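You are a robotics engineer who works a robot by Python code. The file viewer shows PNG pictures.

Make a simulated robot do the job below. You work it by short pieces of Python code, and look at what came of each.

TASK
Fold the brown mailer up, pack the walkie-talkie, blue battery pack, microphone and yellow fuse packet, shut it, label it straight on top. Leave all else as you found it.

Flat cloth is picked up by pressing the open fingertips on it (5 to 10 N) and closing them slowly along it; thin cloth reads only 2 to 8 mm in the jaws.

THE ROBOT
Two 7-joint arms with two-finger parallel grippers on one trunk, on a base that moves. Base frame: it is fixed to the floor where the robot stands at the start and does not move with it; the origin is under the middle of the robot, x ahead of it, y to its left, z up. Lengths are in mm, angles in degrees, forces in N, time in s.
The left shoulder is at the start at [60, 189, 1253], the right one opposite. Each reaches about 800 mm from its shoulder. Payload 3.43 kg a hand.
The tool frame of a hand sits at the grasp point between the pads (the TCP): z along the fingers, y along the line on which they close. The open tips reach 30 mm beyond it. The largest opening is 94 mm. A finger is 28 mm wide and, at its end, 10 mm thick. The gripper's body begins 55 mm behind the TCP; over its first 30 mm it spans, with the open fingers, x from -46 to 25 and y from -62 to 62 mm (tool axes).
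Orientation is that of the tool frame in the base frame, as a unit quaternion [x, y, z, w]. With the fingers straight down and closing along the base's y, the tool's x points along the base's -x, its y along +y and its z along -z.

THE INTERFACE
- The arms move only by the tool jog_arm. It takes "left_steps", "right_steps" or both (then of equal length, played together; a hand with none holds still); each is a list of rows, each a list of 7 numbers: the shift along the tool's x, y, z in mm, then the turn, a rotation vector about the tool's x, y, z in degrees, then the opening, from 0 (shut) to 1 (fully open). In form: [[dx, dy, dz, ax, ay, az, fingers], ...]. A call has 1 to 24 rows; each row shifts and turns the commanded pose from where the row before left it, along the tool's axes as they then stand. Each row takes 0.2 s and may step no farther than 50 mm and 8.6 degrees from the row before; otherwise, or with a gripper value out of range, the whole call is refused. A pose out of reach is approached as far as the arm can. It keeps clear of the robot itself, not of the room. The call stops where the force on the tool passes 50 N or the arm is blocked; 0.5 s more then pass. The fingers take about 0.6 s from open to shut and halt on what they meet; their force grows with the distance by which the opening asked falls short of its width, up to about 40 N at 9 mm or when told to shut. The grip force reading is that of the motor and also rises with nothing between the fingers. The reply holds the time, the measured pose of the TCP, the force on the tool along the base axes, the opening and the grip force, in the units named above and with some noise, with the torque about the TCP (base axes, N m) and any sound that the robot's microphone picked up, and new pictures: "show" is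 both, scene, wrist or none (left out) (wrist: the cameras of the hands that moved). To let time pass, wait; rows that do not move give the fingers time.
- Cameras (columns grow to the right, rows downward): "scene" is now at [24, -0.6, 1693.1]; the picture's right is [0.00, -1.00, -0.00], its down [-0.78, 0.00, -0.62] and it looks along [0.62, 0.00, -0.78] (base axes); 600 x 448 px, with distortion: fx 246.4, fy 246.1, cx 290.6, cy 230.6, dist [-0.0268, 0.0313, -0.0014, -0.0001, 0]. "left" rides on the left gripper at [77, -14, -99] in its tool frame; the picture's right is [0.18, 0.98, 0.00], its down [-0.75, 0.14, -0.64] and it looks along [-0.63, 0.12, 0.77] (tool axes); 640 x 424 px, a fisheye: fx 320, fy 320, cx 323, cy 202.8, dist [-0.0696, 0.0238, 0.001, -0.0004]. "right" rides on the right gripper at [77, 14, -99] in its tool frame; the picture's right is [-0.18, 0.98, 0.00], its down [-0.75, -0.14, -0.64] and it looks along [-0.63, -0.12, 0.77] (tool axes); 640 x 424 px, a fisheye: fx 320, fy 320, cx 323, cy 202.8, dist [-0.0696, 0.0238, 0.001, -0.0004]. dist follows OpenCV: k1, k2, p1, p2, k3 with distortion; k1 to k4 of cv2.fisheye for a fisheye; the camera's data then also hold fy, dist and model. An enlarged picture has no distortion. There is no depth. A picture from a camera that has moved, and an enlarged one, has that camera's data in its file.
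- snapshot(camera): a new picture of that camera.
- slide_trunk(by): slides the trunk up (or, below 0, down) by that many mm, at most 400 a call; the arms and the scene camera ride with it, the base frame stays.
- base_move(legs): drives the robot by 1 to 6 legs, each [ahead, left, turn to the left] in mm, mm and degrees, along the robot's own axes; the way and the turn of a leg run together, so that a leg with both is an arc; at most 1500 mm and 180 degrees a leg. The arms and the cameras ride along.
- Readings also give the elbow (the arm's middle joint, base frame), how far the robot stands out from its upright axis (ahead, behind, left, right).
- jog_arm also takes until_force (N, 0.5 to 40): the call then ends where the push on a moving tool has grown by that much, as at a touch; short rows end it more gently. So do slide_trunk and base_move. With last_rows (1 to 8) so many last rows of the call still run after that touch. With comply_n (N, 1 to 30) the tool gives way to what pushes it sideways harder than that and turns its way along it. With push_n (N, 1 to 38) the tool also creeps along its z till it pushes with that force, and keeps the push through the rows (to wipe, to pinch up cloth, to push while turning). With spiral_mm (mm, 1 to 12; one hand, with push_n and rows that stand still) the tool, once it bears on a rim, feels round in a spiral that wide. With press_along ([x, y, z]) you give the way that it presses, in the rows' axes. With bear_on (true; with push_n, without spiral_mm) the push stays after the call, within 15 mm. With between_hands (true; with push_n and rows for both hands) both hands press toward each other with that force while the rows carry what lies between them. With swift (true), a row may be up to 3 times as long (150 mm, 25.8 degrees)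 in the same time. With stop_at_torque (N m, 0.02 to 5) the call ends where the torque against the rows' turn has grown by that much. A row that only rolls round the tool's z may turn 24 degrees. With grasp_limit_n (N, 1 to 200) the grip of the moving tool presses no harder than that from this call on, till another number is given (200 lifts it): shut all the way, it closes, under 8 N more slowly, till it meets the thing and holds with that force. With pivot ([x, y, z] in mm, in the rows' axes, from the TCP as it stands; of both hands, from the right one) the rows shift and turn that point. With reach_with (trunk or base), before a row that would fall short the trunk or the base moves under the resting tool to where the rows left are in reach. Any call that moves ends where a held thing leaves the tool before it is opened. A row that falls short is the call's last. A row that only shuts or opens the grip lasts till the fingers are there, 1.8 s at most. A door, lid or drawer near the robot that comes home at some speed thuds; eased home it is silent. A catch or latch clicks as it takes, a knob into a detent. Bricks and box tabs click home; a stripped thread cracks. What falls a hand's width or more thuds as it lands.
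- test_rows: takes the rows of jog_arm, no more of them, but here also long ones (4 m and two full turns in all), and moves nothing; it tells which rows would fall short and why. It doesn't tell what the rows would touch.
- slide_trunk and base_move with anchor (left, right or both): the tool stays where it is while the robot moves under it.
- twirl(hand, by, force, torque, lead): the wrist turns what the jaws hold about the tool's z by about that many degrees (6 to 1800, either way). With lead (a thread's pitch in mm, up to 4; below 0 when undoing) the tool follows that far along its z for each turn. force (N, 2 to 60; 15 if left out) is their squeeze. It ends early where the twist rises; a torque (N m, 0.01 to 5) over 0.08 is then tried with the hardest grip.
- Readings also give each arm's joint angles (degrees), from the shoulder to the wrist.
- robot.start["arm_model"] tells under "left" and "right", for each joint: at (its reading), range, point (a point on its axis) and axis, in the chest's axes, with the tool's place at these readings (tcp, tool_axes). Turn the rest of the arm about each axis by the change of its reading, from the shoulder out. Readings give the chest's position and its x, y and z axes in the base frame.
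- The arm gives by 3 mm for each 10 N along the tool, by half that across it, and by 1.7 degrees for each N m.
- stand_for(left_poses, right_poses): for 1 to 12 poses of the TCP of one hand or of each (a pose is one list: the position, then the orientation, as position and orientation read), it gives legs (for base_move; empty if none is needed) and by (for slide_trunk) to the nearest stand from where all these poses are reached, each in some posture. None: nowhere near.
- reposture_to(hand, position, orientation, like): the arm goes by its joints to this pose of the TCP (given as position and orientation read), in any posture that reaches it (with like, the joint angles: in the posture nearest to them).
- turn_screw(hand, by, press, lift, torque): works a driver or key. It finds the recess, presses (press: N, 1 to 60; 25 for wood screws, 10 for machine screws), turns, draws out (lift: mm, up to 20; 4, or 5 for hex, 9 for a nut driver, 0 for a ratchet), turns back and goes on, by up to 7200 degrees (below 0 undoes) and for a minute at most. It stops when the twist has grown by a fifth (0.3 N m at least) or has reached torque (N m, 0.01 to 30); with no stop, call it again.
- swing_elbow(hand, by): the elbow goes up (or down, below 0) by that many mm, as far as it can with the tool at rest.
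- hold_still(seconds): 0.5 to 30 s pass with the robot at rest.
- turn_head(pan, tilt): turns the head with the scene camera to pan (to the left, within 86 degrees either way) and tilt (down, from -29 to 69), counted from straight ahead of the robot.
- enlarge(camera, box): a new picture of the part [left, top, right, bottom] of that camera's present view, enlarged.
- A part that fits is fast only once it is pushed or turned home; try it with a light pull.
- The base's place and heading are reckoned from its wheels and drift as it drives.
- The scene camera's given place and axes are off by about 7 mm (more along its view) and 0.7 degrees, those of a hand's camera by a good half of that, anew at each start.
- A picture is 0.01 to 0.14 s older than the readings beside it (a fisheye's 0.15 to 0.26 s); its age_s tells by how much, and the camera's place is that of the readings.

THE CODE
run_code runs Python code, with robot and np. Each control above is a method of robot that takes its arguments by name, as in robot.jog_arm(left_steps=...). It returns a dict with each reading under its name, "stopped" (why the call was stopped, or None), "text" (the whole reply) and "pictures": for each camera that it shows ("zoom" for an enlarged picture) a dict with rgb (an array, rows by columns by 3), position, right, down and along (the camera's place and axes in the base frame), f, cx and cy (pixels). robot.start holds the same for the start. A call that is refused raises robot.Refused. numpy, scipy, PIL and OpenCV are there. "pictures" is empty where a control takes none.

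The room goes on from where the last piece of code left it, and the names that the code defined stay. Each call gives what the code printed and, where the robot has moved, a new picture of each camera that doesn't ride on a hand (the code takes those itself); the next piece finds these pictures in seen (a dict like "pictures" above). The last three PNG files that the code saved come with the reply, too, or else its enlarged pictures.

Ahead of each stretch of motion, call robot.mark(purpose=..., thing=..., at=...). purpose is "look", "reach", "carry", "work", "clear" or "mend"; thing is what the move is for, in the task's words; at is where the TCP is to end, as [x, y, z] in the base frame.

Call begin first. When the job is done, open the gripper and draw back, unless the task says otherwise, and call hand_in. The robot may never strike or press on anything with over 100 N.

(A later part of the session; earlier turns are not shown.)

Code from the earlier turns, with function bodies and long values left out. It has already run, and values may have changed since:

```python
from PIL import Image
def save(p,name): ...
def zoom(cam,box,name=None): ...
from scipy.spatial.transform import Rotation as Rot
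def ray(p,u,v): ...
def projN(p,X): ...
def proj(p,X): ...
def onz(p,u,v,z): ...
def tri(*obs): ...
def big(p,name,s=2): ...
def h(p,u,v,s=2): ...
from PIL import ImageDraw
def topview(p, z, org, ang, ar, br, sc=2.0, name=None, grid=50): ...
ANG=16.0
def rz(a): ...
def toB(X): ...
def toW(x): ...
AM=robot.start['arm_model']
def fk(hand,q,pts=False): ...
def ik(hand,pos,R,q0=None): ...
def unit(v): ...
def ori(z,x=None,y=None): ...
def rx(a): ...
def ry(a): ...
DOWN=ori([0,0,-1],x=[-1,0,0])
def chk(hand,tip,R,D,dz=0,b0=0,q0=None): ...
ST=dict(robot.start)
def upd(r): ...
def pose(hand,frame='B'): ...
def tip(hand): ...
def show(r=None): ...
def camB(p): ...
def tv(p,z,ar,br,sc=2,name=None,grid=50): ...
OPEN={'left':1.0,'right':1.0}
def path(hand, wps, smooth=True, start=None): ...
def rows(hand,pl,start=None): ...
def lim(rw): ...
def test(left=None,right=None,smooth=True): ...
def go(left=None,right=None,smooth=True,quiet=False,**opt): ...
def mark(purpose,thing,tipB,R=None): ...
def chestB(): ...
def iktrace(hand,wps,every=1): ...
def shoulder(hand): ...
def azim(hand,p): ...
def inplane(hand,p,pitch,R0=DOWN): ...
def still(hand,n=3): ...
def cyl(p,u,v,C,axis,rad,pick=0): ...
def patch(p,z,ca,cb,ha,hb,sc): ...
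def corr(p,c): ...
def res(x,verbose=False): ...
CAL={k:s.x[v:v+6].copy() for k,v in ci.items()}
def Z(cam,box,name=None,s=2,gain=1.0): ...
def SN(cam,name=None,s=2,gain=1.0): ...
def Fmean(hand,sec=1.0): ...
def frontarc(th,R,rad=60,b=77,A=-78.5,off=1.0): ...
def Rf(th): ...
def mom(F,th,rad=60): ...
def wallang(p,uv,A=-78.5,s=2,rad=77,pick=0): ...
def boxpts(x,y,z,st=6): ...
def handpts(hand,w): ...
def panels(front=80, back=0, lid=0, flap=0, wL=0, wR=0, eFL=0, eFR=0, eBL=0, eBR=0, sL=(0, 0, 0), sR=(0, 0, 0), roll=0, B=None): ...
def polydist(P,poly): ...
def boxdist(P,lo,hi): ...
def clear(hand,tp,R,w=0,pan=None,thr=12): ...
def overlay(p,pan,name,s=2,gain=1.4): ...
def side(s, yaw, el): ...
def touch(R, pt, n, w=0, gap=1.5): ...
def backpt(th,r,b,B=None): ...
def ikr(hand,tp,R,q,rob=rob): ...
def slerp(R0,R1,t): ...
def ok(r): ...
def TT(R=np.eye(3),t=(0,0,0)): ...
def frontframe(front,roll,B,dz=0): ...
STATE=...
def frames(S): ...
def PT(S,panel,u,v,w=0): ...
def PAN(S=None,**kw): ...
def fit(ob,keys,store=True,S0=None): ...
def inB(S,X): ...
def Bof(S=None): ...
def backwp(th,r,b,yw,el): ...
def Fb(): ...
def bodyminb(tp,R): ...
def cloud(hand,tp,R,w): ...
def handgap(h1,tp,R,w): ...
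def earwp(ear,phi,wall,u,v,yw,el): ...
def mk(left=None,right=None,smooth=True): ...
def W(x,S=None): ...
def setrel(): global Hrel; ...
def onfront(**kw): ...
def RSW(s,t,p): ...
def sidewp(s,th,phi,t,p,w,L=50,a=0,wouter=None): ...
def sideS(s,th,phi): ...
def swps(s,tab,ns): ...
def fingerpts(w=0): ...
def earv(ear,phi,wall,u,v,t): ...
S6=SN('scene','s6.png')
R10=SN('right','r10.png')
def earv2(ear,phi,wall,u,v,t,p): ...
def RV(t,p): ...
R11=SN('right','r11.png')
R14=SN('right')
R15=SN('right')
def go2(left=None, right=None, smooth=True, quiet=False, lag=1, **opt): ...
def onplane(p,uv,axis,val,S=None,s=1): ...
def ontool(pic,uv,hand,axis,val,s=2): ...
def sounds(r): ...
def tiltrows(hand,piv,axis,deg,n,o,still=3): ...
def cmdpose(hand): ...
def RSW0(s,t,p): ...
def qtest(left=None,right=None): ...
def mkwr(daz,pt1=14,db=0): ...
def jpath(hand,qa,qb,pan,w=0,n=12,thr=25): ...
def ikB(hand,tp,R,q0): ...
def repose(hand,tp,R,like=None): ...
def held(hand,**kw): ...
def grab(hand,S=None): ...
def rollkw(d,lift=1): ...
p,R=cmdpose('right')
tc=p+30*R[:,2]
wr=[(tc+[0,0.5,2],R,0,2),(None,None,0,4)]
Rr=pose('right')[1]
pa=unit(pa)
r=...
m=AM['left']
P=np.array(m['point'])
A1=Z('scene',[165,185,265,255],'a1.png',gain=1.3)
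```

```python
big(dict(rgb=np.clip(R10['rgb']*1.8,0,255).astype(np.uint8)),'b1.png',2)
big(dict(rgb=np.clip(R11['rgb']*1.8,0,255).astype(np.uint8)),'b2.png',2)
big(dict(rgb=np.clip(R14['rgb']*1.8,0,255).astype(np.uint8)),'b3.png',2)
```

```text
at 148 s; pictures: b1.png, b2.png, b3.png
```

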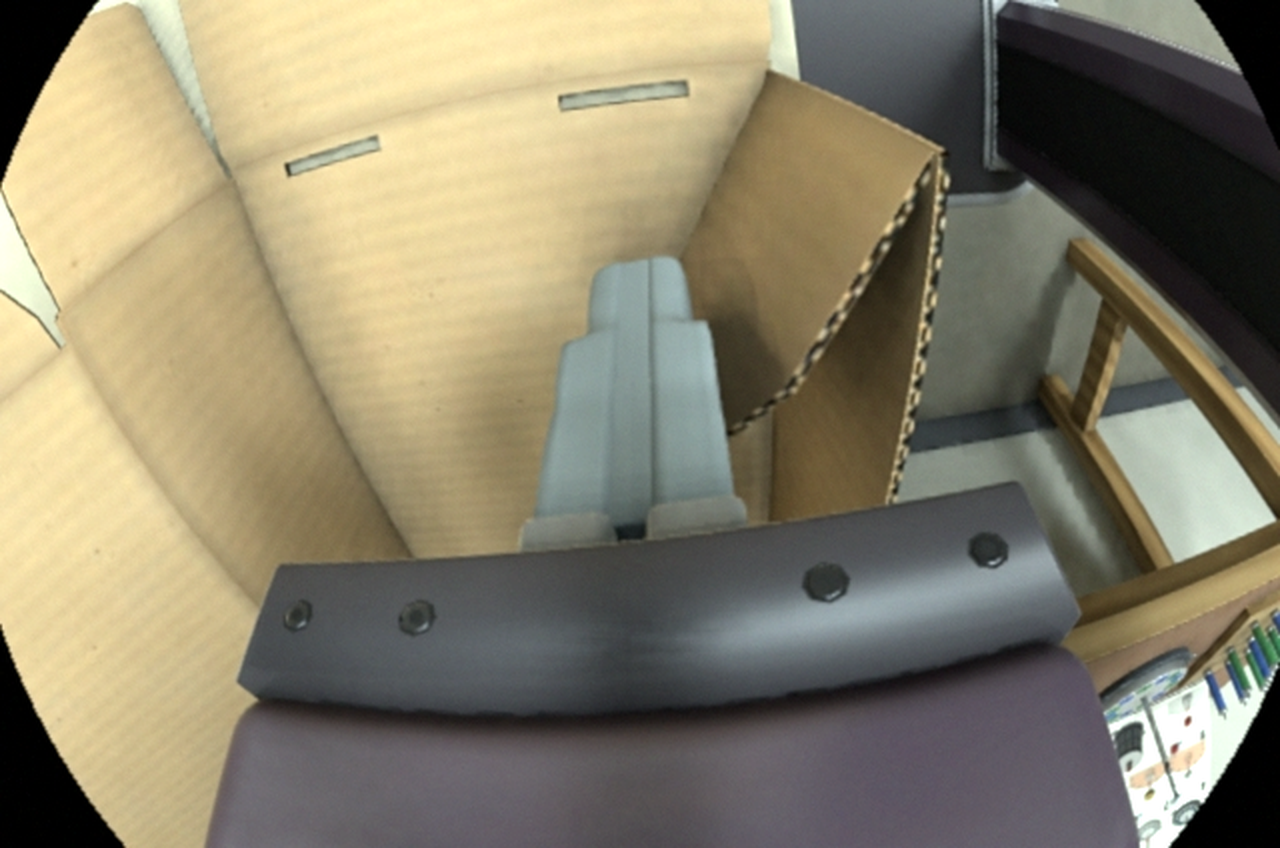

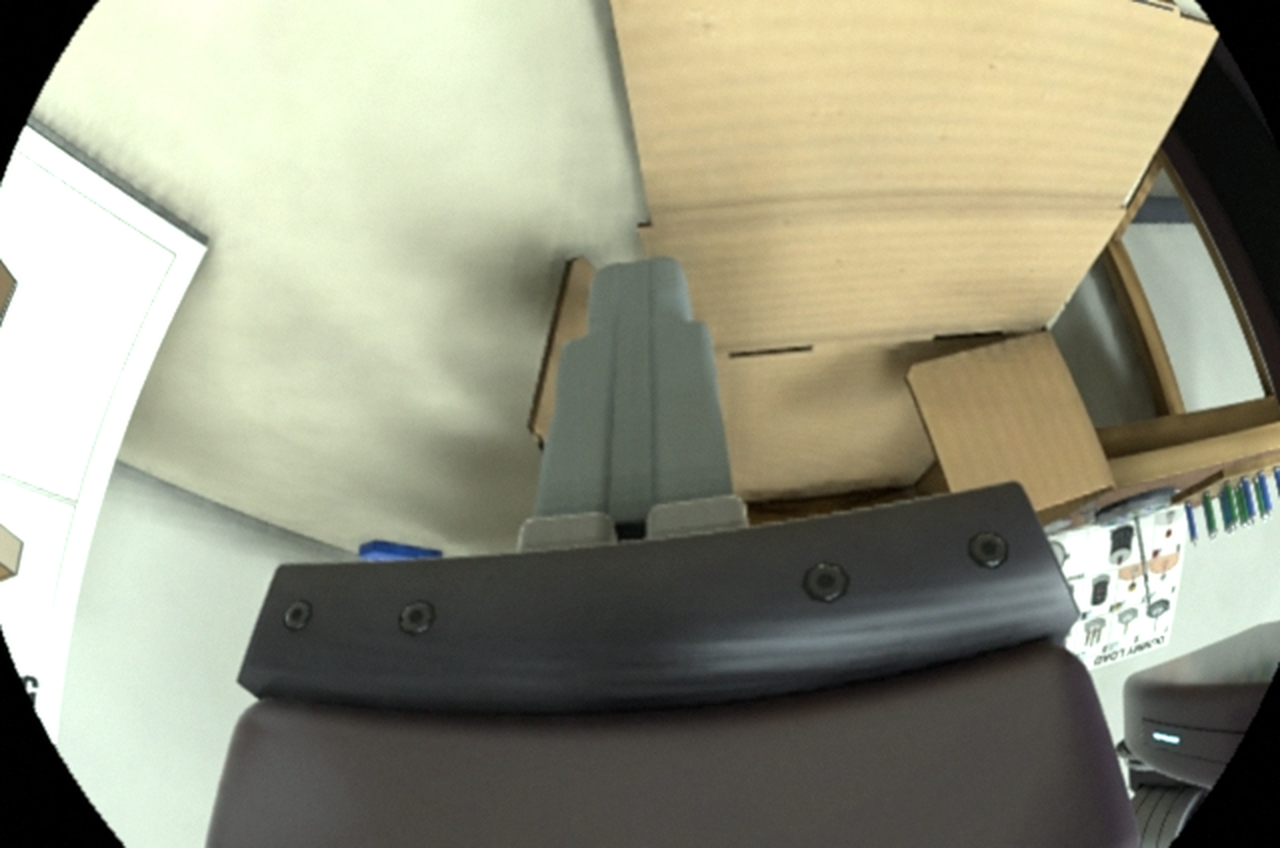

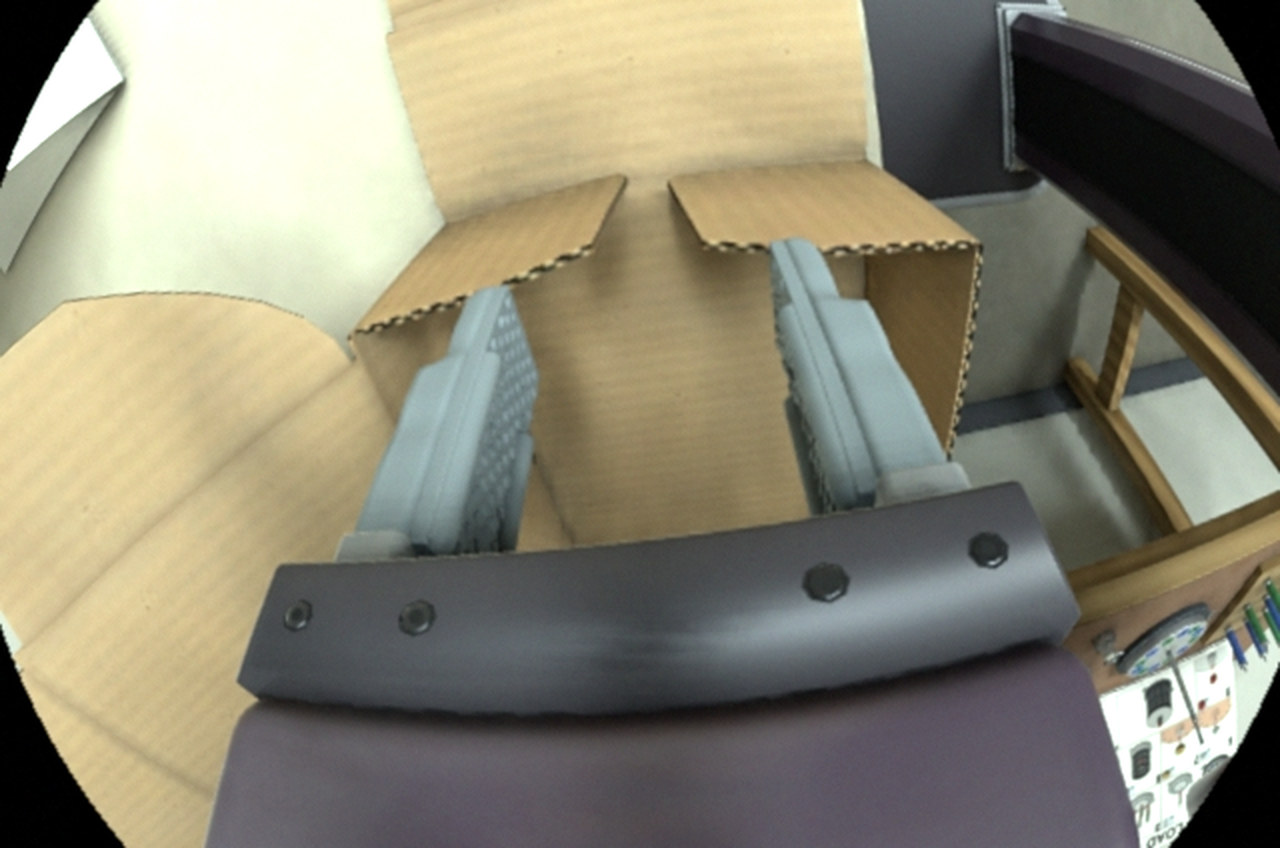

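```python
for z in (-760,-700,-640,-580):
    print(z,[np.round(onz(R14,u/2,v/2,z)[:2]).tolist() for u,v in [(1000,5),(1005,170),(960,200),(1040,178)]])
print(tri(h(R10,988,168),h(R14,1005,170),h(R15,1010,173)))
# the chest's front as seen from the head
for z in (250,300,350,400,450): print(z,np.round(onz(S6,595/2,702/2,z)))
for z in (17,19,21):
    cs=np.array([onz(A1,u/2,v/2,z) for u,v in [(830,255),(1019,174),(1080,247),(886,333)]]);print('bat',z,np.round(cs.mean(0),1),np.round(np.linalg.norm(cs-np.roll(cs,1,0),axis=1),1),np.round(np.degrees(np.arctan2(*(cs[0]-cs[1]+cs[3]-cs[2])[[0,1]])),1))
print(np.round(onz(A1,890/2,351/2,-1)),np.round(onz(A1,1080/2,268/2,-1)),np.round(onz(A1,886/2,333/2,19)),np.round(onz(A1,1080/2,247/2,19)))
```

```text
-760 [[-608.0, -112.0], [-600.0, 198.0], [-501.0, 249.0], [-682.0, 220.0]]
-700 [[-573.0, -119.0], [-566.0, 172.0], [-473.0, 220.0], [-643.0, 193.0]]
-640 [[-539.0, -126.0], [-532.0, 146.0], [-445.0, 191.0], [-604.0, 166.0]]
-580 [[-504.0, -133.0], [-498.0, 120.0], [-417.0, 162.0], [-565.0, 138.0]]
(array([-568.8,  174.9, -708.7]), [3.0376996866180974, 1.5867237944151185, 4.305616045578334])
250 [-273.  -24.  250.]
300 [-284.  -23.  300.]
350 [-295.  -21.  350.]
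400 [-306.  -20.  400.]
450 [-317.  -18.  450.]
bat 17 [413.6 199.1  17. ] [49.8 82.5 49.7 83.5] -33.0
bat 19 [411.5 198.6  19. ] [49.7 82.3 49.6 83.3] -33.0
bat 21 [409.5 198.1  21. ] [49.6 82.1 49.5 83.1] -33.0
[378. 223.  -1.] [422. 153.  -1.] [368. 220.  19.] [414. 150.  19.]
at 148 s; pictures: none, as the robot has not moved
```

```python
P0=robot.start['pictures']['scene'];big(dict(rgb=np.clip(P0['rgb']*1.5,0,255).astype(np.uint8)),'b1.png',2)
P0B=corr(camB(P0),CAL['scene'])
I=Image.open('b1.png');d=ImageDraw.Draw(I)
for a in (-220,-113,-40,50):
    X=np.array([[a,b,-862] for b in np.linspace(-200,182,12)]);d.line([tuple(x) for x in (projN(P0B,X)+0.5)*2],fill=(0,255,255))
I.save('b1.png')
A4=Z('scene',[150,300,520,400],'b2.png',gain=2.0)
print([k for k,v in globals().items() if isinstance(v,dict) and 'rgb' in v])
```

```text
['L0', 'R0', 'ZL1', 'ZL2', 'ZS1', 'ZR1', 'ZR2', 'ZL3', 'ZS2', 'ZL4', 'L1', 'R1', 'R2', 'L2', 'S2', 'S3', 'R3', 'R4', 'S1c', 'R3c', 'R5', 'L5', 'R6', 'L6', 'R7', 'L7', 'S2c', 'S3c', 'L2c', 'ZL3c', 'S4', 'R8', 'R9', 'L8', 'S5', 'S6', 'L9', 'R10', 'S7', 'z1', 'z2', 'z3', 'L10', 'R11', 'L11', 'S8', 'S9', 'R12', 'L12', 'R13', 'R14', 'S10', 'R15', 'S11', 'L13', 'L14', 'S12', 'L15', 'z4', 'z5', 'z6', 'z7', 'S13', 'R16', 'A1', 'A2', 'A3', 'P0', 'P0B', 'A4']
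at 148 s; pictures: b1.png, b2.png
```

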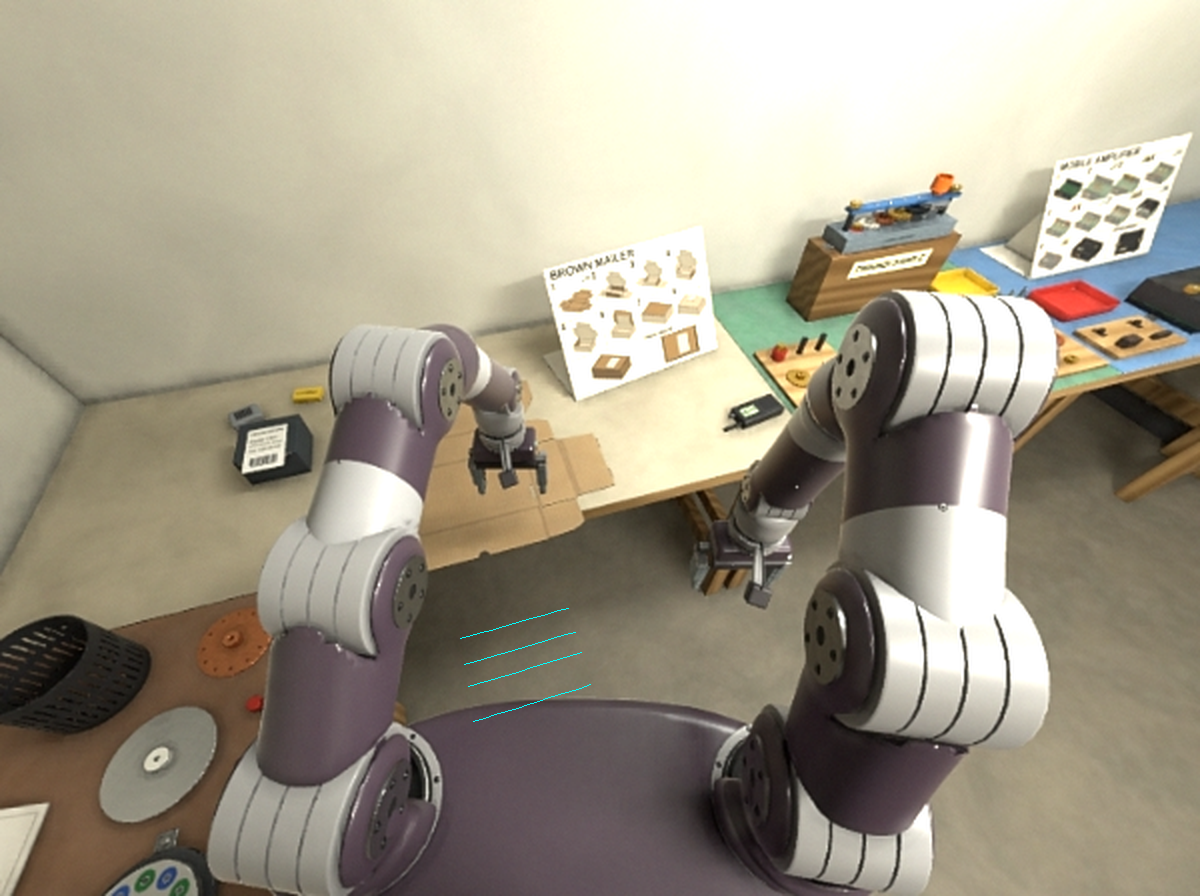

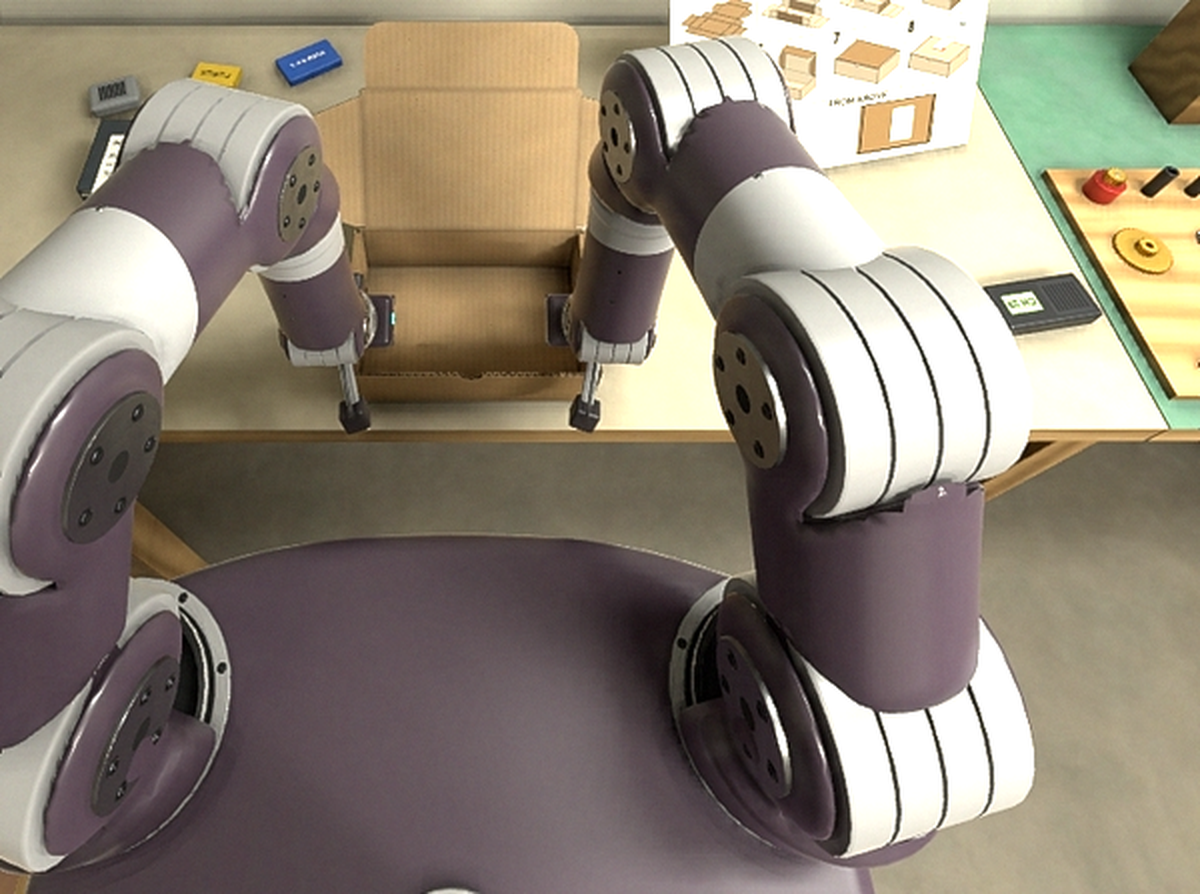

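```python
def wpose(tp,R):
    return [float(x) for x in np.r_[toW(np.array(tp,float)-30*R[:,2]),Rot.from_matrix(rz(ANG)@R).as_quat()]]
def RG(az,p): return rz(az)@ry(-p)@DOWN
for pitch in (0,10,15,20):
    picks=[((411,198,8),RG(33,pitch)),((386,325,8),RG(-9,pitch)),((350,460,8),RG(17,pitch))]
    places=[((-25,-80,9),RG(0,pitch)),((-25,40,9),RG(0,pitch)),((40,45,9),RG(0,pitch))]
    for nm,ps in (('picks',picks),('all',picks+places)):
        r=robot.stand_for(left_poses=[wpose(*x) for x in ps]);print(pitch,nm,r['text'][:250])
```

```text
0 picks legs: [[375.0, 0.0, 0.0]]
by: 0.0
0 all legs: None
by: None
10 picks legs: [[300.0, 75.0, 0.0]]
by: 0.0
10 all legs: [[150.0, 75.0, 0.0], [0.0, 0.0, -30.0]]
by: 0.0
15 picks legs: [[300.0, 0.0, 0.0]]
by: 0.0
15 all legs: [[150.0, 75.0, 0.0], [0.0, 0.0, -30.0]]
by: 100.0
20 picks legs: [[300.0, 0.0, 0.0]]
by: 0.0
20 all legs: [[75.0, 75.0, 0.0], [0.0, 0.0, -30.0]]
by: -100.0
at 148 s; pictures: scene
```

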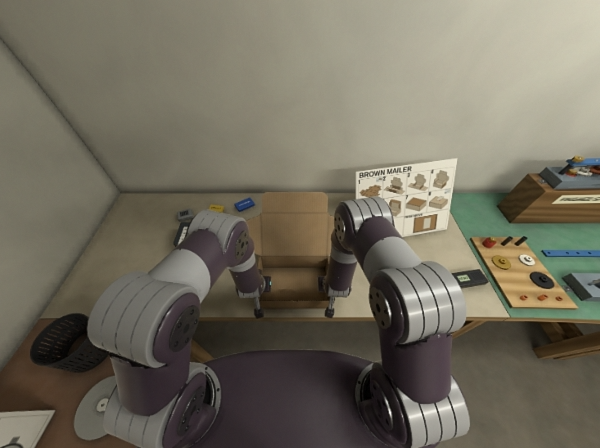

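```python
c0=np.array([-425.5,-9.3,0])
def eq(st,tp,R):
    d,l,tu,dz=st;Q=rz(-tu);return c0+Q@(np.array(tp,float)-c0-[d,l,dz]),Q@R
def ikS(hand,st,tp,R,q0):
    t,Q=eq(st,tp,R);return ikB(hand,t,Q,q0)
qf=[10,60,0,30,0,45,0]
for st in [(150,20,-15,0),(175,20,-15,0),(175,20,-15,-50),(200,20,-10,0),(200,0,0,0),(225,0,0,0),(225,20,-10,0)]:
    for pitch in (15,20,25):
        out=[]
        for tp,az in [((411,198,8),33),((386,325,8),-9),((350,460,8),17)]:
            q,e=ikS('left',st,tp,RG(az,pitch),qf);out.append((int(q[3]),int(q[4]),int(q[5]),round(e)))
        print(st,pitch,out)
```

```text
(150, 20, -15, 0) 15 [(36, -14, 37, 0), (41, 11, 32, 0), (39, 5, 33, 0)]
(150, 20, -15, 0) 20 [(34, -22, 32, 0), (39, 19, 26, 0), (42, 10, 23, 0)]
(150, 20, -15, 0) 25 [(24, -30, 30, 0), (27, 28, 24, 0), (39, 17, 17, 0)]
(175, 20, -15, 0) 15 [(42, -16, 31, 0), (46, 14, 27, 0), (46, 7, 27, 0)]
(175, 20, -15, 0) 20 [(36, -25, 28, 0), (40, 23, 23, 0), (46, 13, 19, 0)]
(175, 20, -15, 0) 25 [(23, -33, 28, 0), (25, 30, 22, 0), (36, 21, 15, 0)]
(175, 20, -15, -50) 15 [(49, -15, 33, 0), (53, 13, 29, 0), (52, 6, 29, 0)]
(175, 20, -15, -50) 20 [(44, -24, 29, 0), (49, 22, 24, 0), (53, 12, 21, 0)]
(175, 20, -15, -50) 25 [(34, -32, 28, 0), (36, 30, 23, 0), (47, 20, 16, 0)]
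(200, 20, -10, 0) 15 [(43, -17, 30, 0), (48, 15, 25, 0), (49, 7, 24, 0)]
(200, 20, -10, 0) 20 [(36, -26, 27, 0), (40, 24, 21, 0), (48, 14, 17, 0)]
(200, 20, -10, 0) 25 [(22, -34, 28, 0), (24, 31, 21, 0), (35, 22, 14, 0)]
(200, 0, 0, 0) 15 [(36, -14, 37, 0), (41, 12, 32, 0), (39, 5, 32, 0)]
(200, 0, 0, 0) 20 [(34, -22, 32, 0), (39, 20, 26, 0), (43, 10, 23, 0)]
(200, 0, 0, 0) 25 [(24, -30, 30, 0), (27, 28, 24, 0), (38, 18, 17, 0)]
(225, 0, 0, 0) 15 [(42, -16, 31, 0), (46, 14, 27, 0), (46, 7, 27, 0)]
(225, 0, 0, 0) 20 [(36, -25, 28, 0), (40, 23, 23, 0), (46, 13, 19, 0)]
(225, 0, 0, 0) 25 [(23, -33, 28, 0), (25, 31, 22, 0), (36, 22, 15, 0)]
(225, 20, -10, 0) 15 [(46, -20, 26, 0), (51, 18, 21, 0), (53, 10, 20, 0)]
(225, 20, -10, 0) 20 [(35, -29, 25, 0), (38, 26, 20, 0), (47, 18, 15, 0)]
(225, 20, -10, 0) 25 [(20, -36, 26, 0), (21, 33, 21, 0), (31, 25, 14, 0)]
at 148 s; pictures: none, as the robot has not moved
```

```python
for st in [(160,0,0,0),(180,0,0,0),(180,0,0,-40),(180,0,0,40),(200,0,0,0),(150,10,-10,0)]:
    for pitch in (8,12,16):
        out=[]
        for tp,az in [((411,198,8),33),((386,325,8),-9),((350,460,8),17)]:
            q,e=ikS('left',st,tp,RG(az,pitch),qf);out.append((int(q[3]),int(q[4]),int(q[5]),round(e)))
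        print(st,pitch,out)
def longtest(hand,seq,st=(0,0,0,0),pre=[]):
    pl=[(np.array(t,float)-30*R[:,2],R,0.5) for t,R in pre]+[(eq(st,t,R)[0]-30*eq(st,t,R)[1][:,2],eq(st,t,R)[1],0.5) for t,R in seq]
    r=robot.test_rows(**{hand+'_steps':rows(hand,pl,cmdpose(hand))});return r['text'][:330]
def lseq(pitch,pick,az,place,azp):
    return [((300,290,140),RG((az+10)/2,pitch)),((*pick,90),RG(az,pitch)),((*pick,8),RG(az,pitch)),((*pick,90),RG(az,pitch)),((250,290,130),RG(az/2,pitch)),((60,220,130),RG(azp,pitch)),((*place,120),RG(azp,pitch)),((*place,9),RG(azp,pitch))]
pre=[(W((0,125,120)),RSW(1,0,25)),((-50,250,140),RG(0,10))]
for st in [(190,0,0,0),(150,10,-10,0)]:
  for pitch in (12,):
    for azp in (0,-30,-90):
        print(st,pitch,azp,longtest('left',lseq(pitch,(411,198),33,(-22,30),azp),st,pre))
```

```text
(160, 0, 0, 0) 8 [(30, -5, 52, 21), (30, 3, 52, 12), (28, 1, 52, 19)]
(160, 0, 0, 0) 12 [(26, -8, 52, 10), (22, 5, 52, 0), (23, 2, 52, 5)]
(160, 0, 0, 0) 16 [(20, -11, 51, 0), (29, 9, 41, 0), (26, 3, 43, 0)]
(180, 0, 0, 0) 8 [(33, -5, 52, 6), (26, 3, 52, 0), (31, 1, 52, 5)]
(180, 0, 0, 0) 12 [(26, -8, 49, 0), (32, 7, 42, 0), (28, 2, 45, 0)]
(180, 0, 0, 0) 16 [(30, -13, 41, 0), (36, 11, 35, 0), (34, 4, 35, 0)]
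(180, 0, 0, -40) 8 [(40, -5, 52, 4), (32, 3, 51, 0), (39, 1, 52, 2)]
(180, 0, 0, -40) 12 [(32, -9, 48, 0), (38, 7, 43, 0), (34, 2, 45, 0)]
(180, 0, 0, -40) 16 [(35, -13, 41, 0), (41, 11, 36, 0), (39, 4, 36, 0)]
(180, 0, 0, 40) 8 [(25, -5, 52, 13), (25, 3, 52, 4), (23, 1, 52, 12)]
(180, 0, 0, 40) 12 [(20, -8, 52, 2), (26, 6, 44, 0), (19, 2, 51, 0)]
(180, 0, 0, 40) 16 [(23, -13, 43, 0), (30, 11, 35, 0), (28, 4, 37, 0)]
(200, 0, 0, 0) 8 [(31, -5, 49, 0), (36, 4, 44, 0), (30, 1, 48, 0)]
(200, 0, 0, 0) 12 [(35, -10, 41, 0), (40, 8, 36, 0), (36, 3, 38, 0)]
(200, 0, 0, 0) 16 [(36, -15, 35, 0), (41, 13, 30, 0), (40, 6, 30, 0)]
(150, 10, -10, 0) 8 [(33, -5, 52, 4), (28, 4, 51, 0), (31, 1, 52, 4)]
(150, 10, -10, 0) 12 [(28, -9, 47, 0), (33, 7, 42, 0), (29, 3, 44, 0)]
(150, 10, -10, 0) 16 [(31, -14, 40, 0), (37, 11, 34, 0), (35, 5, 35, 0)]
(190, 0, 0, 0) 12 0 left hand would fall short: row 9, 10 (row 9: the arm would meet the robot's body; short by 193.0 mm and 0.0 degrees; the last pose is in reach with the trunk moved by -200.0 mm; with reach_with the robot looks for a place from which the rows are in reach)
(190, 0, 0, 0) 12 -30 left hand would fall short: row 9, 10 (row 9: the arm would meet the robot's body; short by 169.0 mm and 0.0 degrees; the last pose is in reach with the trunk moved by 150.0 mm; with reach_with the robot looks for a place from which the rows are in reach)
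(190, 0, 0, 0) 12 -90 every row is in reach
(150, 10, -10, 0) 12 0 left hand would fall short: row 9, 10 (row 9: joint 2 at its end (1 is at the shoulder); short by 186.0 mm and 0.0 degrees; another posture of the arm reaches the last pose; with reach_with the robot looks for a place from which the rows are in reach)
(150, 10, -10, 0) 12 -30 left hand would fall short: row 9, 10 (row 9: the arm would meet the robot's body; short by 149.0 mm and 0.0 degrees; another posture of the arm reaches the last pose; with reach_with the robot looks for a place from which the rows are in reach)
(150, 10, -10, 0) 12 -90 every row is in reach
at 148 s; pictures: scene
```

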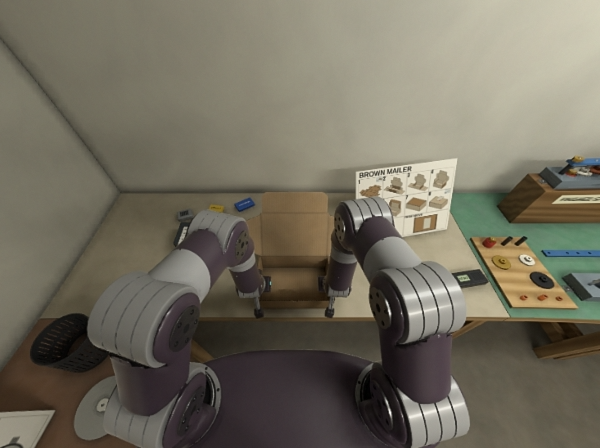

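```python
for st in [(190,0,0,0),(160,10,-8,0)]:
  for place,azp in [((38,-80),0),((38,10),0),((68,-65),0),((68,25),0),((-28,58),-90),((2,75),-90),((38,-80),-90),((38,10),-90),((20,40),-45)]:
        print(st,place,azp,longtest('left',lseq(12,(411,198),33,place,azp),st,pre)[:150])
```

```text
(190, 0, 0, 0) (38, -80) 0 left hand would fall short: row 9, 10 (row 9: the arm would meet the robot's body; short by 219.0 mm and 0.0 degrees; another posture of the arm reach
(190, 0, 0, 0) (38, 10) 0 left hand would fall short: row 9, 10 (row 9: the arm would meet the robot's body; short by 154.0 mm and 0.0 degrees; another posture of the arm reach
(190, 0, 0, 0) (68, -65) 0 left hand would fall short: row 9, 10 (row 9: the arm would meet the other arm; short by 15.0 mm and 0.0 degrees; another posture of the arm reaches t
(190, 0, 0, 0) (68, 25) 0 every row is in reach
(190, 0, 0, 0) (-28, 58) -90 left hand would fall short: row 10 (row 10: joint 3, 7 at its end (1 is at the shoulder); short by 26.0 mm and 0.0 degrees; another posture of the arm
(190, 0, 0, 0) (2, 75) -90 every row is in reach
(190, 0, 0, 0) (38, -80) -90 every row is in reach
(190, 0, 0, 0) (38, 10) -90 every row is in reach
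(190, 0, 0, 0) (20, 40) -45 left hand would fall short: row 9, 10 (row 9: the arm would meet the robot's body; short by 64.0 mm and 0.0 degrees; another posture of the arm reache
(160, 10, -8, 0) (38, -80) 0 every row is in reach
(160, 10, -8, 0) (38, 10) 0 every row is in reach
(160, 10, -8, 0) (68, -65) 0 every row is in reach
(160, 10, -8, 0) (68, 25) 0 every row is in reach
(160, 10, -8, 0) (-28, 58) -90 left hand would fall short: row 10 (row 10: joint 3, 7 at its end (1 is at the shoulder); short by 23.0 mm and 0.0 degrees; another posture of the arm
(160, 10, -8, 0) (2, 75) -90 every row is in reach
(160, 10, -8, 0) (38, -80) -90 every row is in reach
(160, 10, -8, 0) (38, 10) -90 every row is in reach
(160, 10, -8, 0) (20, 40) -45 left hand would fall short: row 10 (row 10: joint 2, 3 at its end (1 is at the shoulder); short by 45.0 mm and 0.0 degrees; another posture of the arm
at 148 s; pictures: scene
```

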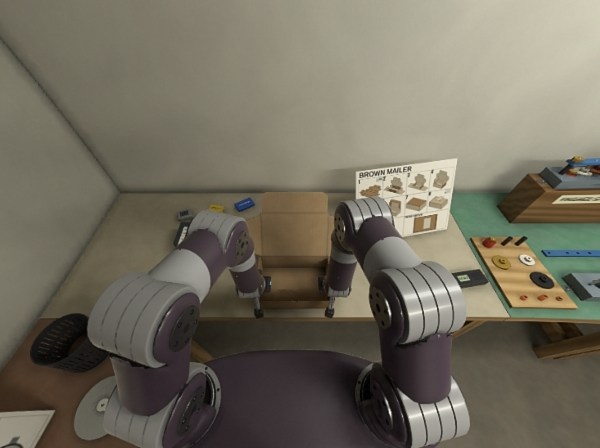

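```python
STATE.update(rR=90,iR=90,oR=90,eFR=90,eBR=90,front=87,back=87,a=0,b=-24.5)
grab('left')
def ip(hand,p,pitch,R0,d=0):
    az=azim(hand,p)+d;return rz(az)@ry(-pitch)@rz(-az)@R0
def plan1(dl=0,dr=0):
    p1=W((2,-126,104));p2=np.array([-20,-235,125.]);p3=np.array([-90,-430,130.]);p4=np.array([-172,-630,115.])
    wr=[(W((7,-126,16)),RSW(-1,-1,29),30/94,2),(W((6,-125,60)),RSW(-1,0,26),34/94,2),(p1,ip('right',p1,14,DOWN,dr),0.45,2),(p2,ip('right',p2,0,rz(-14)@DOWN,dr),0.6,3),(p3,rz(-48)@DOWN,0.75,6),(p4,rz(-82)@DOWN,0.85,7)]
    mv=dict(a=35,b=-10)
    t0,R0_=held('left',**mv);p5=t0+[0,1,92];p6=np.array([70,205,135.]);p7=np.array([110,290,140.])
    wl=[(*held('left'),0,5),(*held('left',a=8,b=-21,dz=1.2),0,2),(*held('left',a=33,b=-11,dz=1.0),0,2),(t0,R0_,0,1),(t0,R0_,32/94,1),(t0+[0,0,3],R0_,34/94,1),(p5,ip('left',p5,24,DOWN,dl),0.5,4),(p6,ip('left',p6,12,rz(6)@DOWN,dl),0.8,4),(p7,RG(14,12),1,4)]
    return wl,wr
for dl,dr in [(0,0),(8,8),(-8,-8)]:
    wl,wr=plan1(dl,dr);print(qtest(wl,wr))
wl,wr=plan1()
iktrace('left',wl,2);iktrace('right',wr,2)
for p,R,o in path('left',wl,True,cmdpose('left'))[14:]: print(np.round(p+30*R[:,2]),clear('left',p+30*R[:,2],R,o*94,PAN(a=35,b=-10),thr=25))
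```

```text
(True, {'left_steps': (24, (31.1, 3.4)), 'right_steps': (24, (35.8, 6.6))}, 'every row is in reach')
(False, {'left_steps': (24, (31.3, 3.4)), 'right_steps': (24, (35.8, 6.6))}, 'left hand would fall short: row 20, 21, 22, 23, 24 (row 20: joint 5 at its end (1 is at the shoulder); short by 11.0 mm and 1.0 degrees; another posture of the arm reaches the last pose; with reach_wi')
(False, {'left_steps': (24, (30.9, 3.4)), 'right_steps': (24, (36.1, 6.6))}, 'left hand would fall short: row 20, 21, 22, 23, 24 (row 20: joint 5 at its end (1 is at the shoulder); short by 15.0 mm and 2.0 degrees; another posture of the arm reaches the last pose; with reach_wi')
1 [-17.7  28.5  64.1  84.3  20.4 -25.   -3.3] 0.0
3 [-17.7  28.5  64.1  84.3  20.4 -25.   -3.3] 0.0
5 [-17.7  28.5  64.1  84.3  20.4 -25.   -3.3] 0.0
7 [-16.5  29.   63.3  83.5  20.  -23.9  -4.1] 0.0
9 [-13.4  31.7  60.7  80.2  18.9 -20.7  -6.2] 0.0
11 [-13.2  32.1  60.5  79.8  18.7 -20.5  -6.3] 0.0
13 [-12.3  28.2  60.2  81.8  16.4 -17.3  -4.8] 0.0
15 [-10.4  17.3  58.5  87.4  11.6  -8.1  -1.6] 0.0
17 [-8.2 12.3 58.1 85.5 -5.5  3.4 15. ] 0.0
19 [-0.7 16.1 52.2 80.5  0.8 16.3  4.4] 0.0
21 [ 5.1 21.4 47.8 74.8 -0.3 24.2  3. ] 0.0
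23 [ 9.8 26.3 44.5 69.4 -0.7 27.9  2.6] 0.0
1 [-10.7  37.9  49.1  97.1  13.7 -32.4  -2.1] 0.0
3 [ -9.3  33.7  48.3 100.1   9.7 -29.5   0. ] 0.0
5 [ -7.5  25.3  41.4 105.3   8.6 -11.8  -1.1] 0.0
7 [ -4.   23.5  35.  103.7   0.5   8.6   8.3] 0.0
9 [  7.   25.4  31.  101.    0.1  22.8   7.1] 0.0
11 [ 17.8  24.   31.4 102.5   0.1  22.2   7.6] 0.0
13 [ 29.5  24.4  31.  101.8  -0.   23.    7.3] 0.0
15 [40.1 26.7 29.6 98.5 -0.1 25.3  8.1] 0.0
17 [49.  30.8 27.4 93.2 -0.1 28.7  9. ] 0.0
19 [56.5 36.6 24.5 86.1 -0.2 33.  11.2] 0.0
21 [62.8 43.8 20.8 77.3 -0.2 38.2 14.7] 0.0
[ 41. 116.  88.] {'tip/eFL': 25, 'tip/outL': 20, 'tip/rimL': 14, 'tip/inL': 14}
[ 41. 117. 107.] {}
[ 44. 127. 117.] {}
[ 51. 150. 125.] {}
[ 61. 179. 131.] {}
[ 70. 205. 135.] {}
[ 79. 227. 137.] {}
[ 89. 248. 139.] {}
[ 99. 269. 140.] {}
[110. 290. 140.] {}
at 148 s; pictures: scene
```

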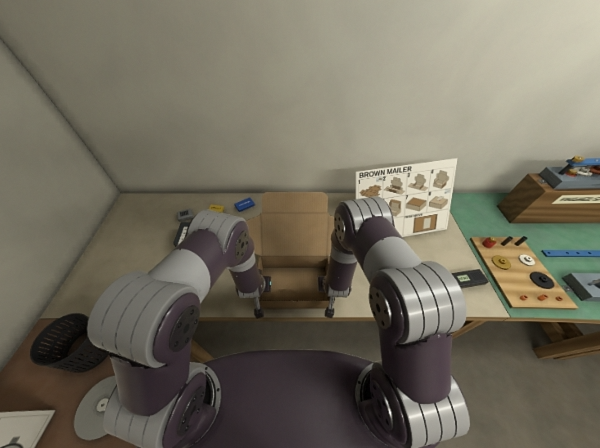

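```python
kw=mk(wl,wr)
mark('carry','the mailer, further onto the table',*held('left',a=35,b=-10))
r=upd(robot.jog_arm(left_steps=kw['left_steps'][:12],right_steps=kw['right_steps'][:12],grasp_limit_n=200));show(r)
mark('reach','walkie-talkie and blue battery pack',wl[-1][0],wl[-1][1])
kw2={k:v[12:] for k,v in kw.items()}
t=robot.test_rows(**kw2);print(t['text'][:200])
if ok(t) and r['left_gripper_width']>25:
    r=upd(robot.jog_arm(**kw2));OPEN.update(left=1,right=0.85);show(r)
STATE.update(a=35,b=-10)
S14=Z('scene',[230,170,380,320]);overlay(S14,PAN(),'o3.png');A2=Z('scene',[435,255,505,305],'a2.png',gain=1.5);L16=SN('left','l16.png')
```

```text
left joints allow a turn about the tool's z of : [170.0, -210.0]
right joints allow a turn about the tool's z of : [160.0, -180.0]
left tip [ 43.6 116.3  17.8] z [0.47, 0.01, -0.88] F [-0.1 -0.6  0.2] T [0.02, -0.02, 0.0] w 33.6 0.0 q [-13.0, 31.0, 61.0, 81.0, 19.0, -22.0, -7.0]
right tip [ -55.9 -333.8  125.8] z [0.01, 0.0, -1.0] F [ 0.4 -0.7 -0.2] T [0.01, -0.0, 0.02] w 63.7 0.0 q [24.0, 23.0, 32.0, 105.0, 1.0, 20.0, 6.0]
t 151.4
every row is in reach
left joints allow a turn about the tool's z of : [170.0, -170.0]
right joints allow a turn about the tool's z of : [150.0, -180.0]
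left tip [110.7 288.7 140.9] z [0.21, 0.06, -0.98] F [0.2 0.9 0.9] T [-0.02, -0.02, -0.01] w 93.6 0.0 q [12.0, 48.0, 2.0, 97.0, -2.0, 21.0, 3.0]
right tip [-178.3 -632.1  110.6] z [0.0, 0.0, -1.0] F [-0.6 -0.   0.2] T [-0.01, -0.03, 0.01] w 80.1 0.1 q [67.0, 47.0, 19.0, 74.0, 0.0, 40.0, 15.0]
t 155.0
at 155 s; pictures: scene, o3.png, a2.png, l16.png
```

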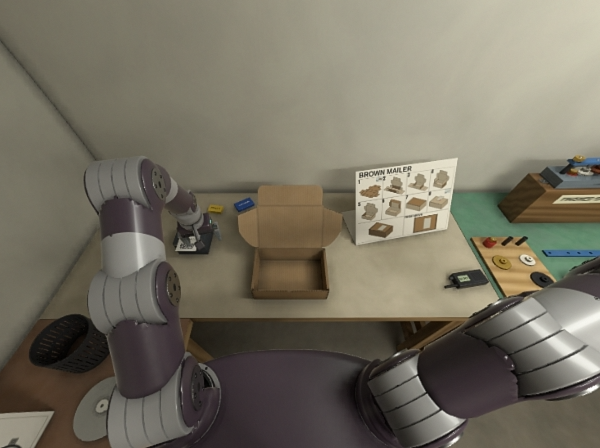

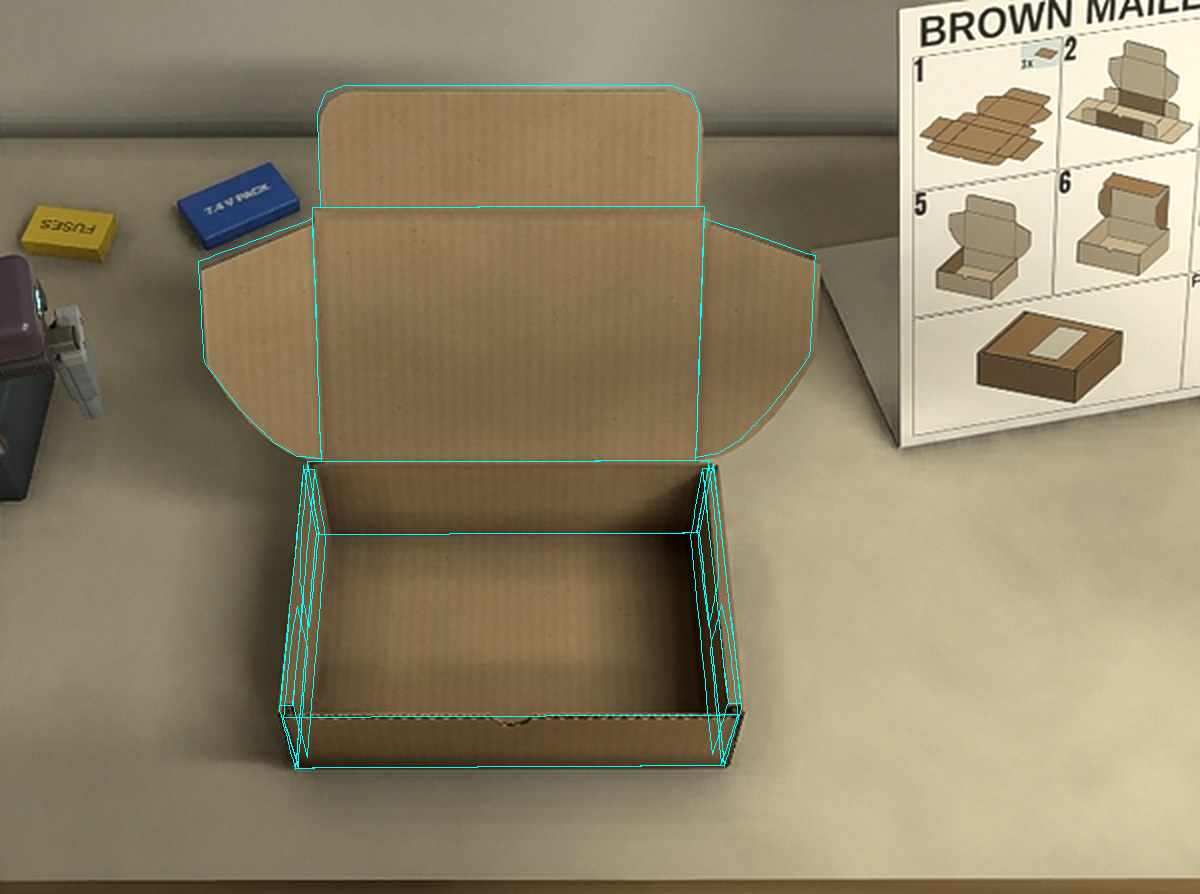

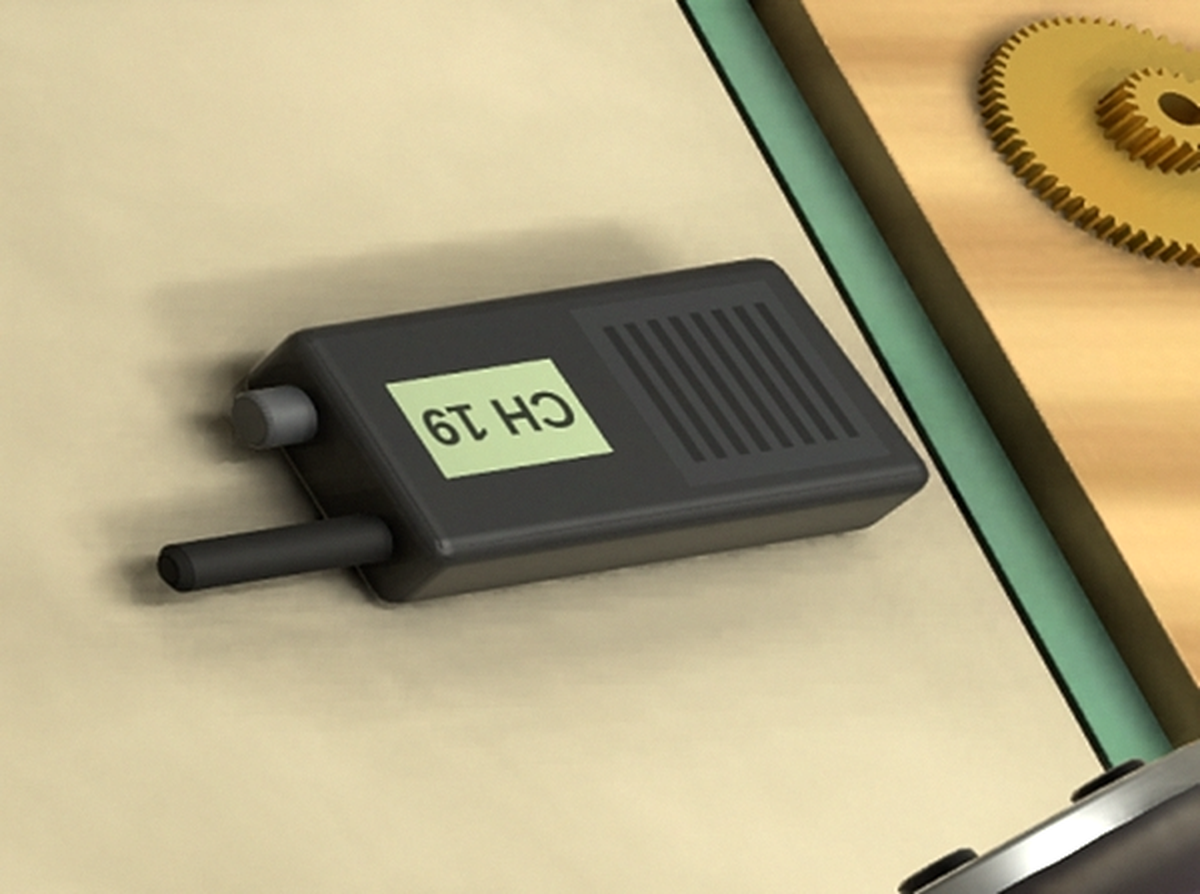

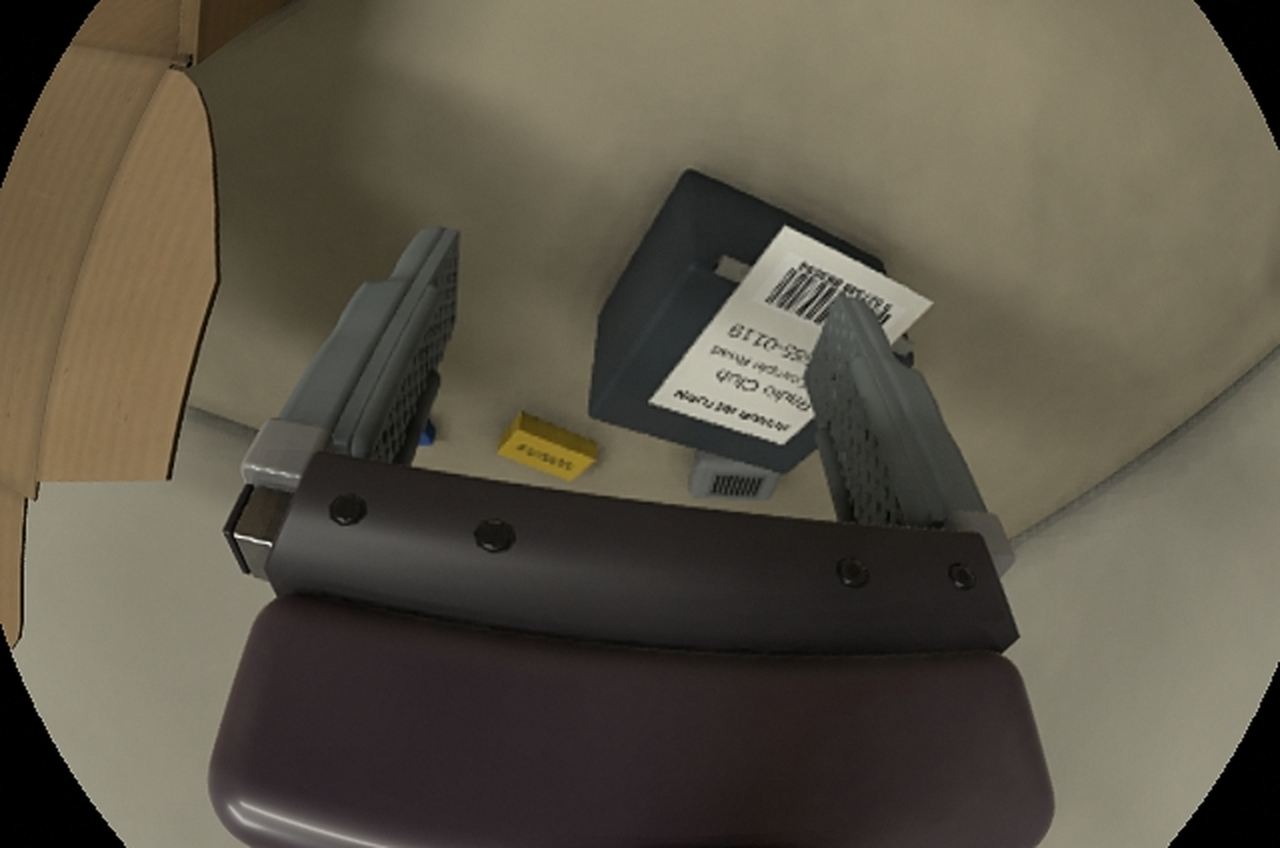

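```python
def rect(p,px,z,name=''):
    cs=np.array([onz(p,(u+.5)/2-.5,(v+.5)/2-.5,z) for u,v in px]);d=cs[0]-cs[1]+cs[3]-cs[2]
    print(name,'z',z,'c',np.round(cs.mean(0),1),'sides',np.round(np.linalg.norm(cs-np.roll(cs,-1,0),axis=1),1),'yaw',round(float(np.degrees(np.arctan2(-d[0],d[1]))),1));return cs
for z in (22,26,30):
    cs=rect(A2,[(292,328),(772,255),(934,480),(438,560)],z,'walkie');print('   near corners top',np.round(cs[[3,2],:2]).tolist(),'bottom',np.round(onz(A2,390/2,604/2,-1)[:2]),np.round(onz(A2,872/2,528/2,-1)[:2]))
print('antenna',np.round(onz(A2,165/2,570/2,12)),'knob',np.round(onz(A2,240/2,420/2,12)))
A1=Z('scene',[160,185,270,265],'a1.png',gain=1.3)
A5=Z('left',[230,70,490,260],'a5.png',gain=1.3)
A6=Z('scene',[240,230,340,310],'a6.png',gain=1.4)
```

```text
walkie z 22 c [  19.5 -670.1   22. ] sides [112.6  54.  112.7  54.3] yaw 8.6
   near corners top [[-16.0, -618.0], [1.0, -730.0]] bottom [ -15. -621.] [   1. -731.]
walkie z 26 c [  17.4 -666.8   26. ] sides [112.   53.7 112.1  54. ] yaw 8.6
   near corners top [[-18.0, -615.0], [-1.0, -726.0]] bottom [ -15. -621.] [   1. -731.]
walkie z 30 c [  15.3 -663.5   30. ] sides [111.5  53.5 111.6  53.8] yaw 8.6
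   near corners top [[-20.0, -612.0], [-3.0, -722.0]] bottom [ -15. -621.] [   1. -731.]
antenna [ -13. -568.   12.] knob [  21. -598.   12.]
at 155 s; pictures: a1.png, a5.png, a6.png
```

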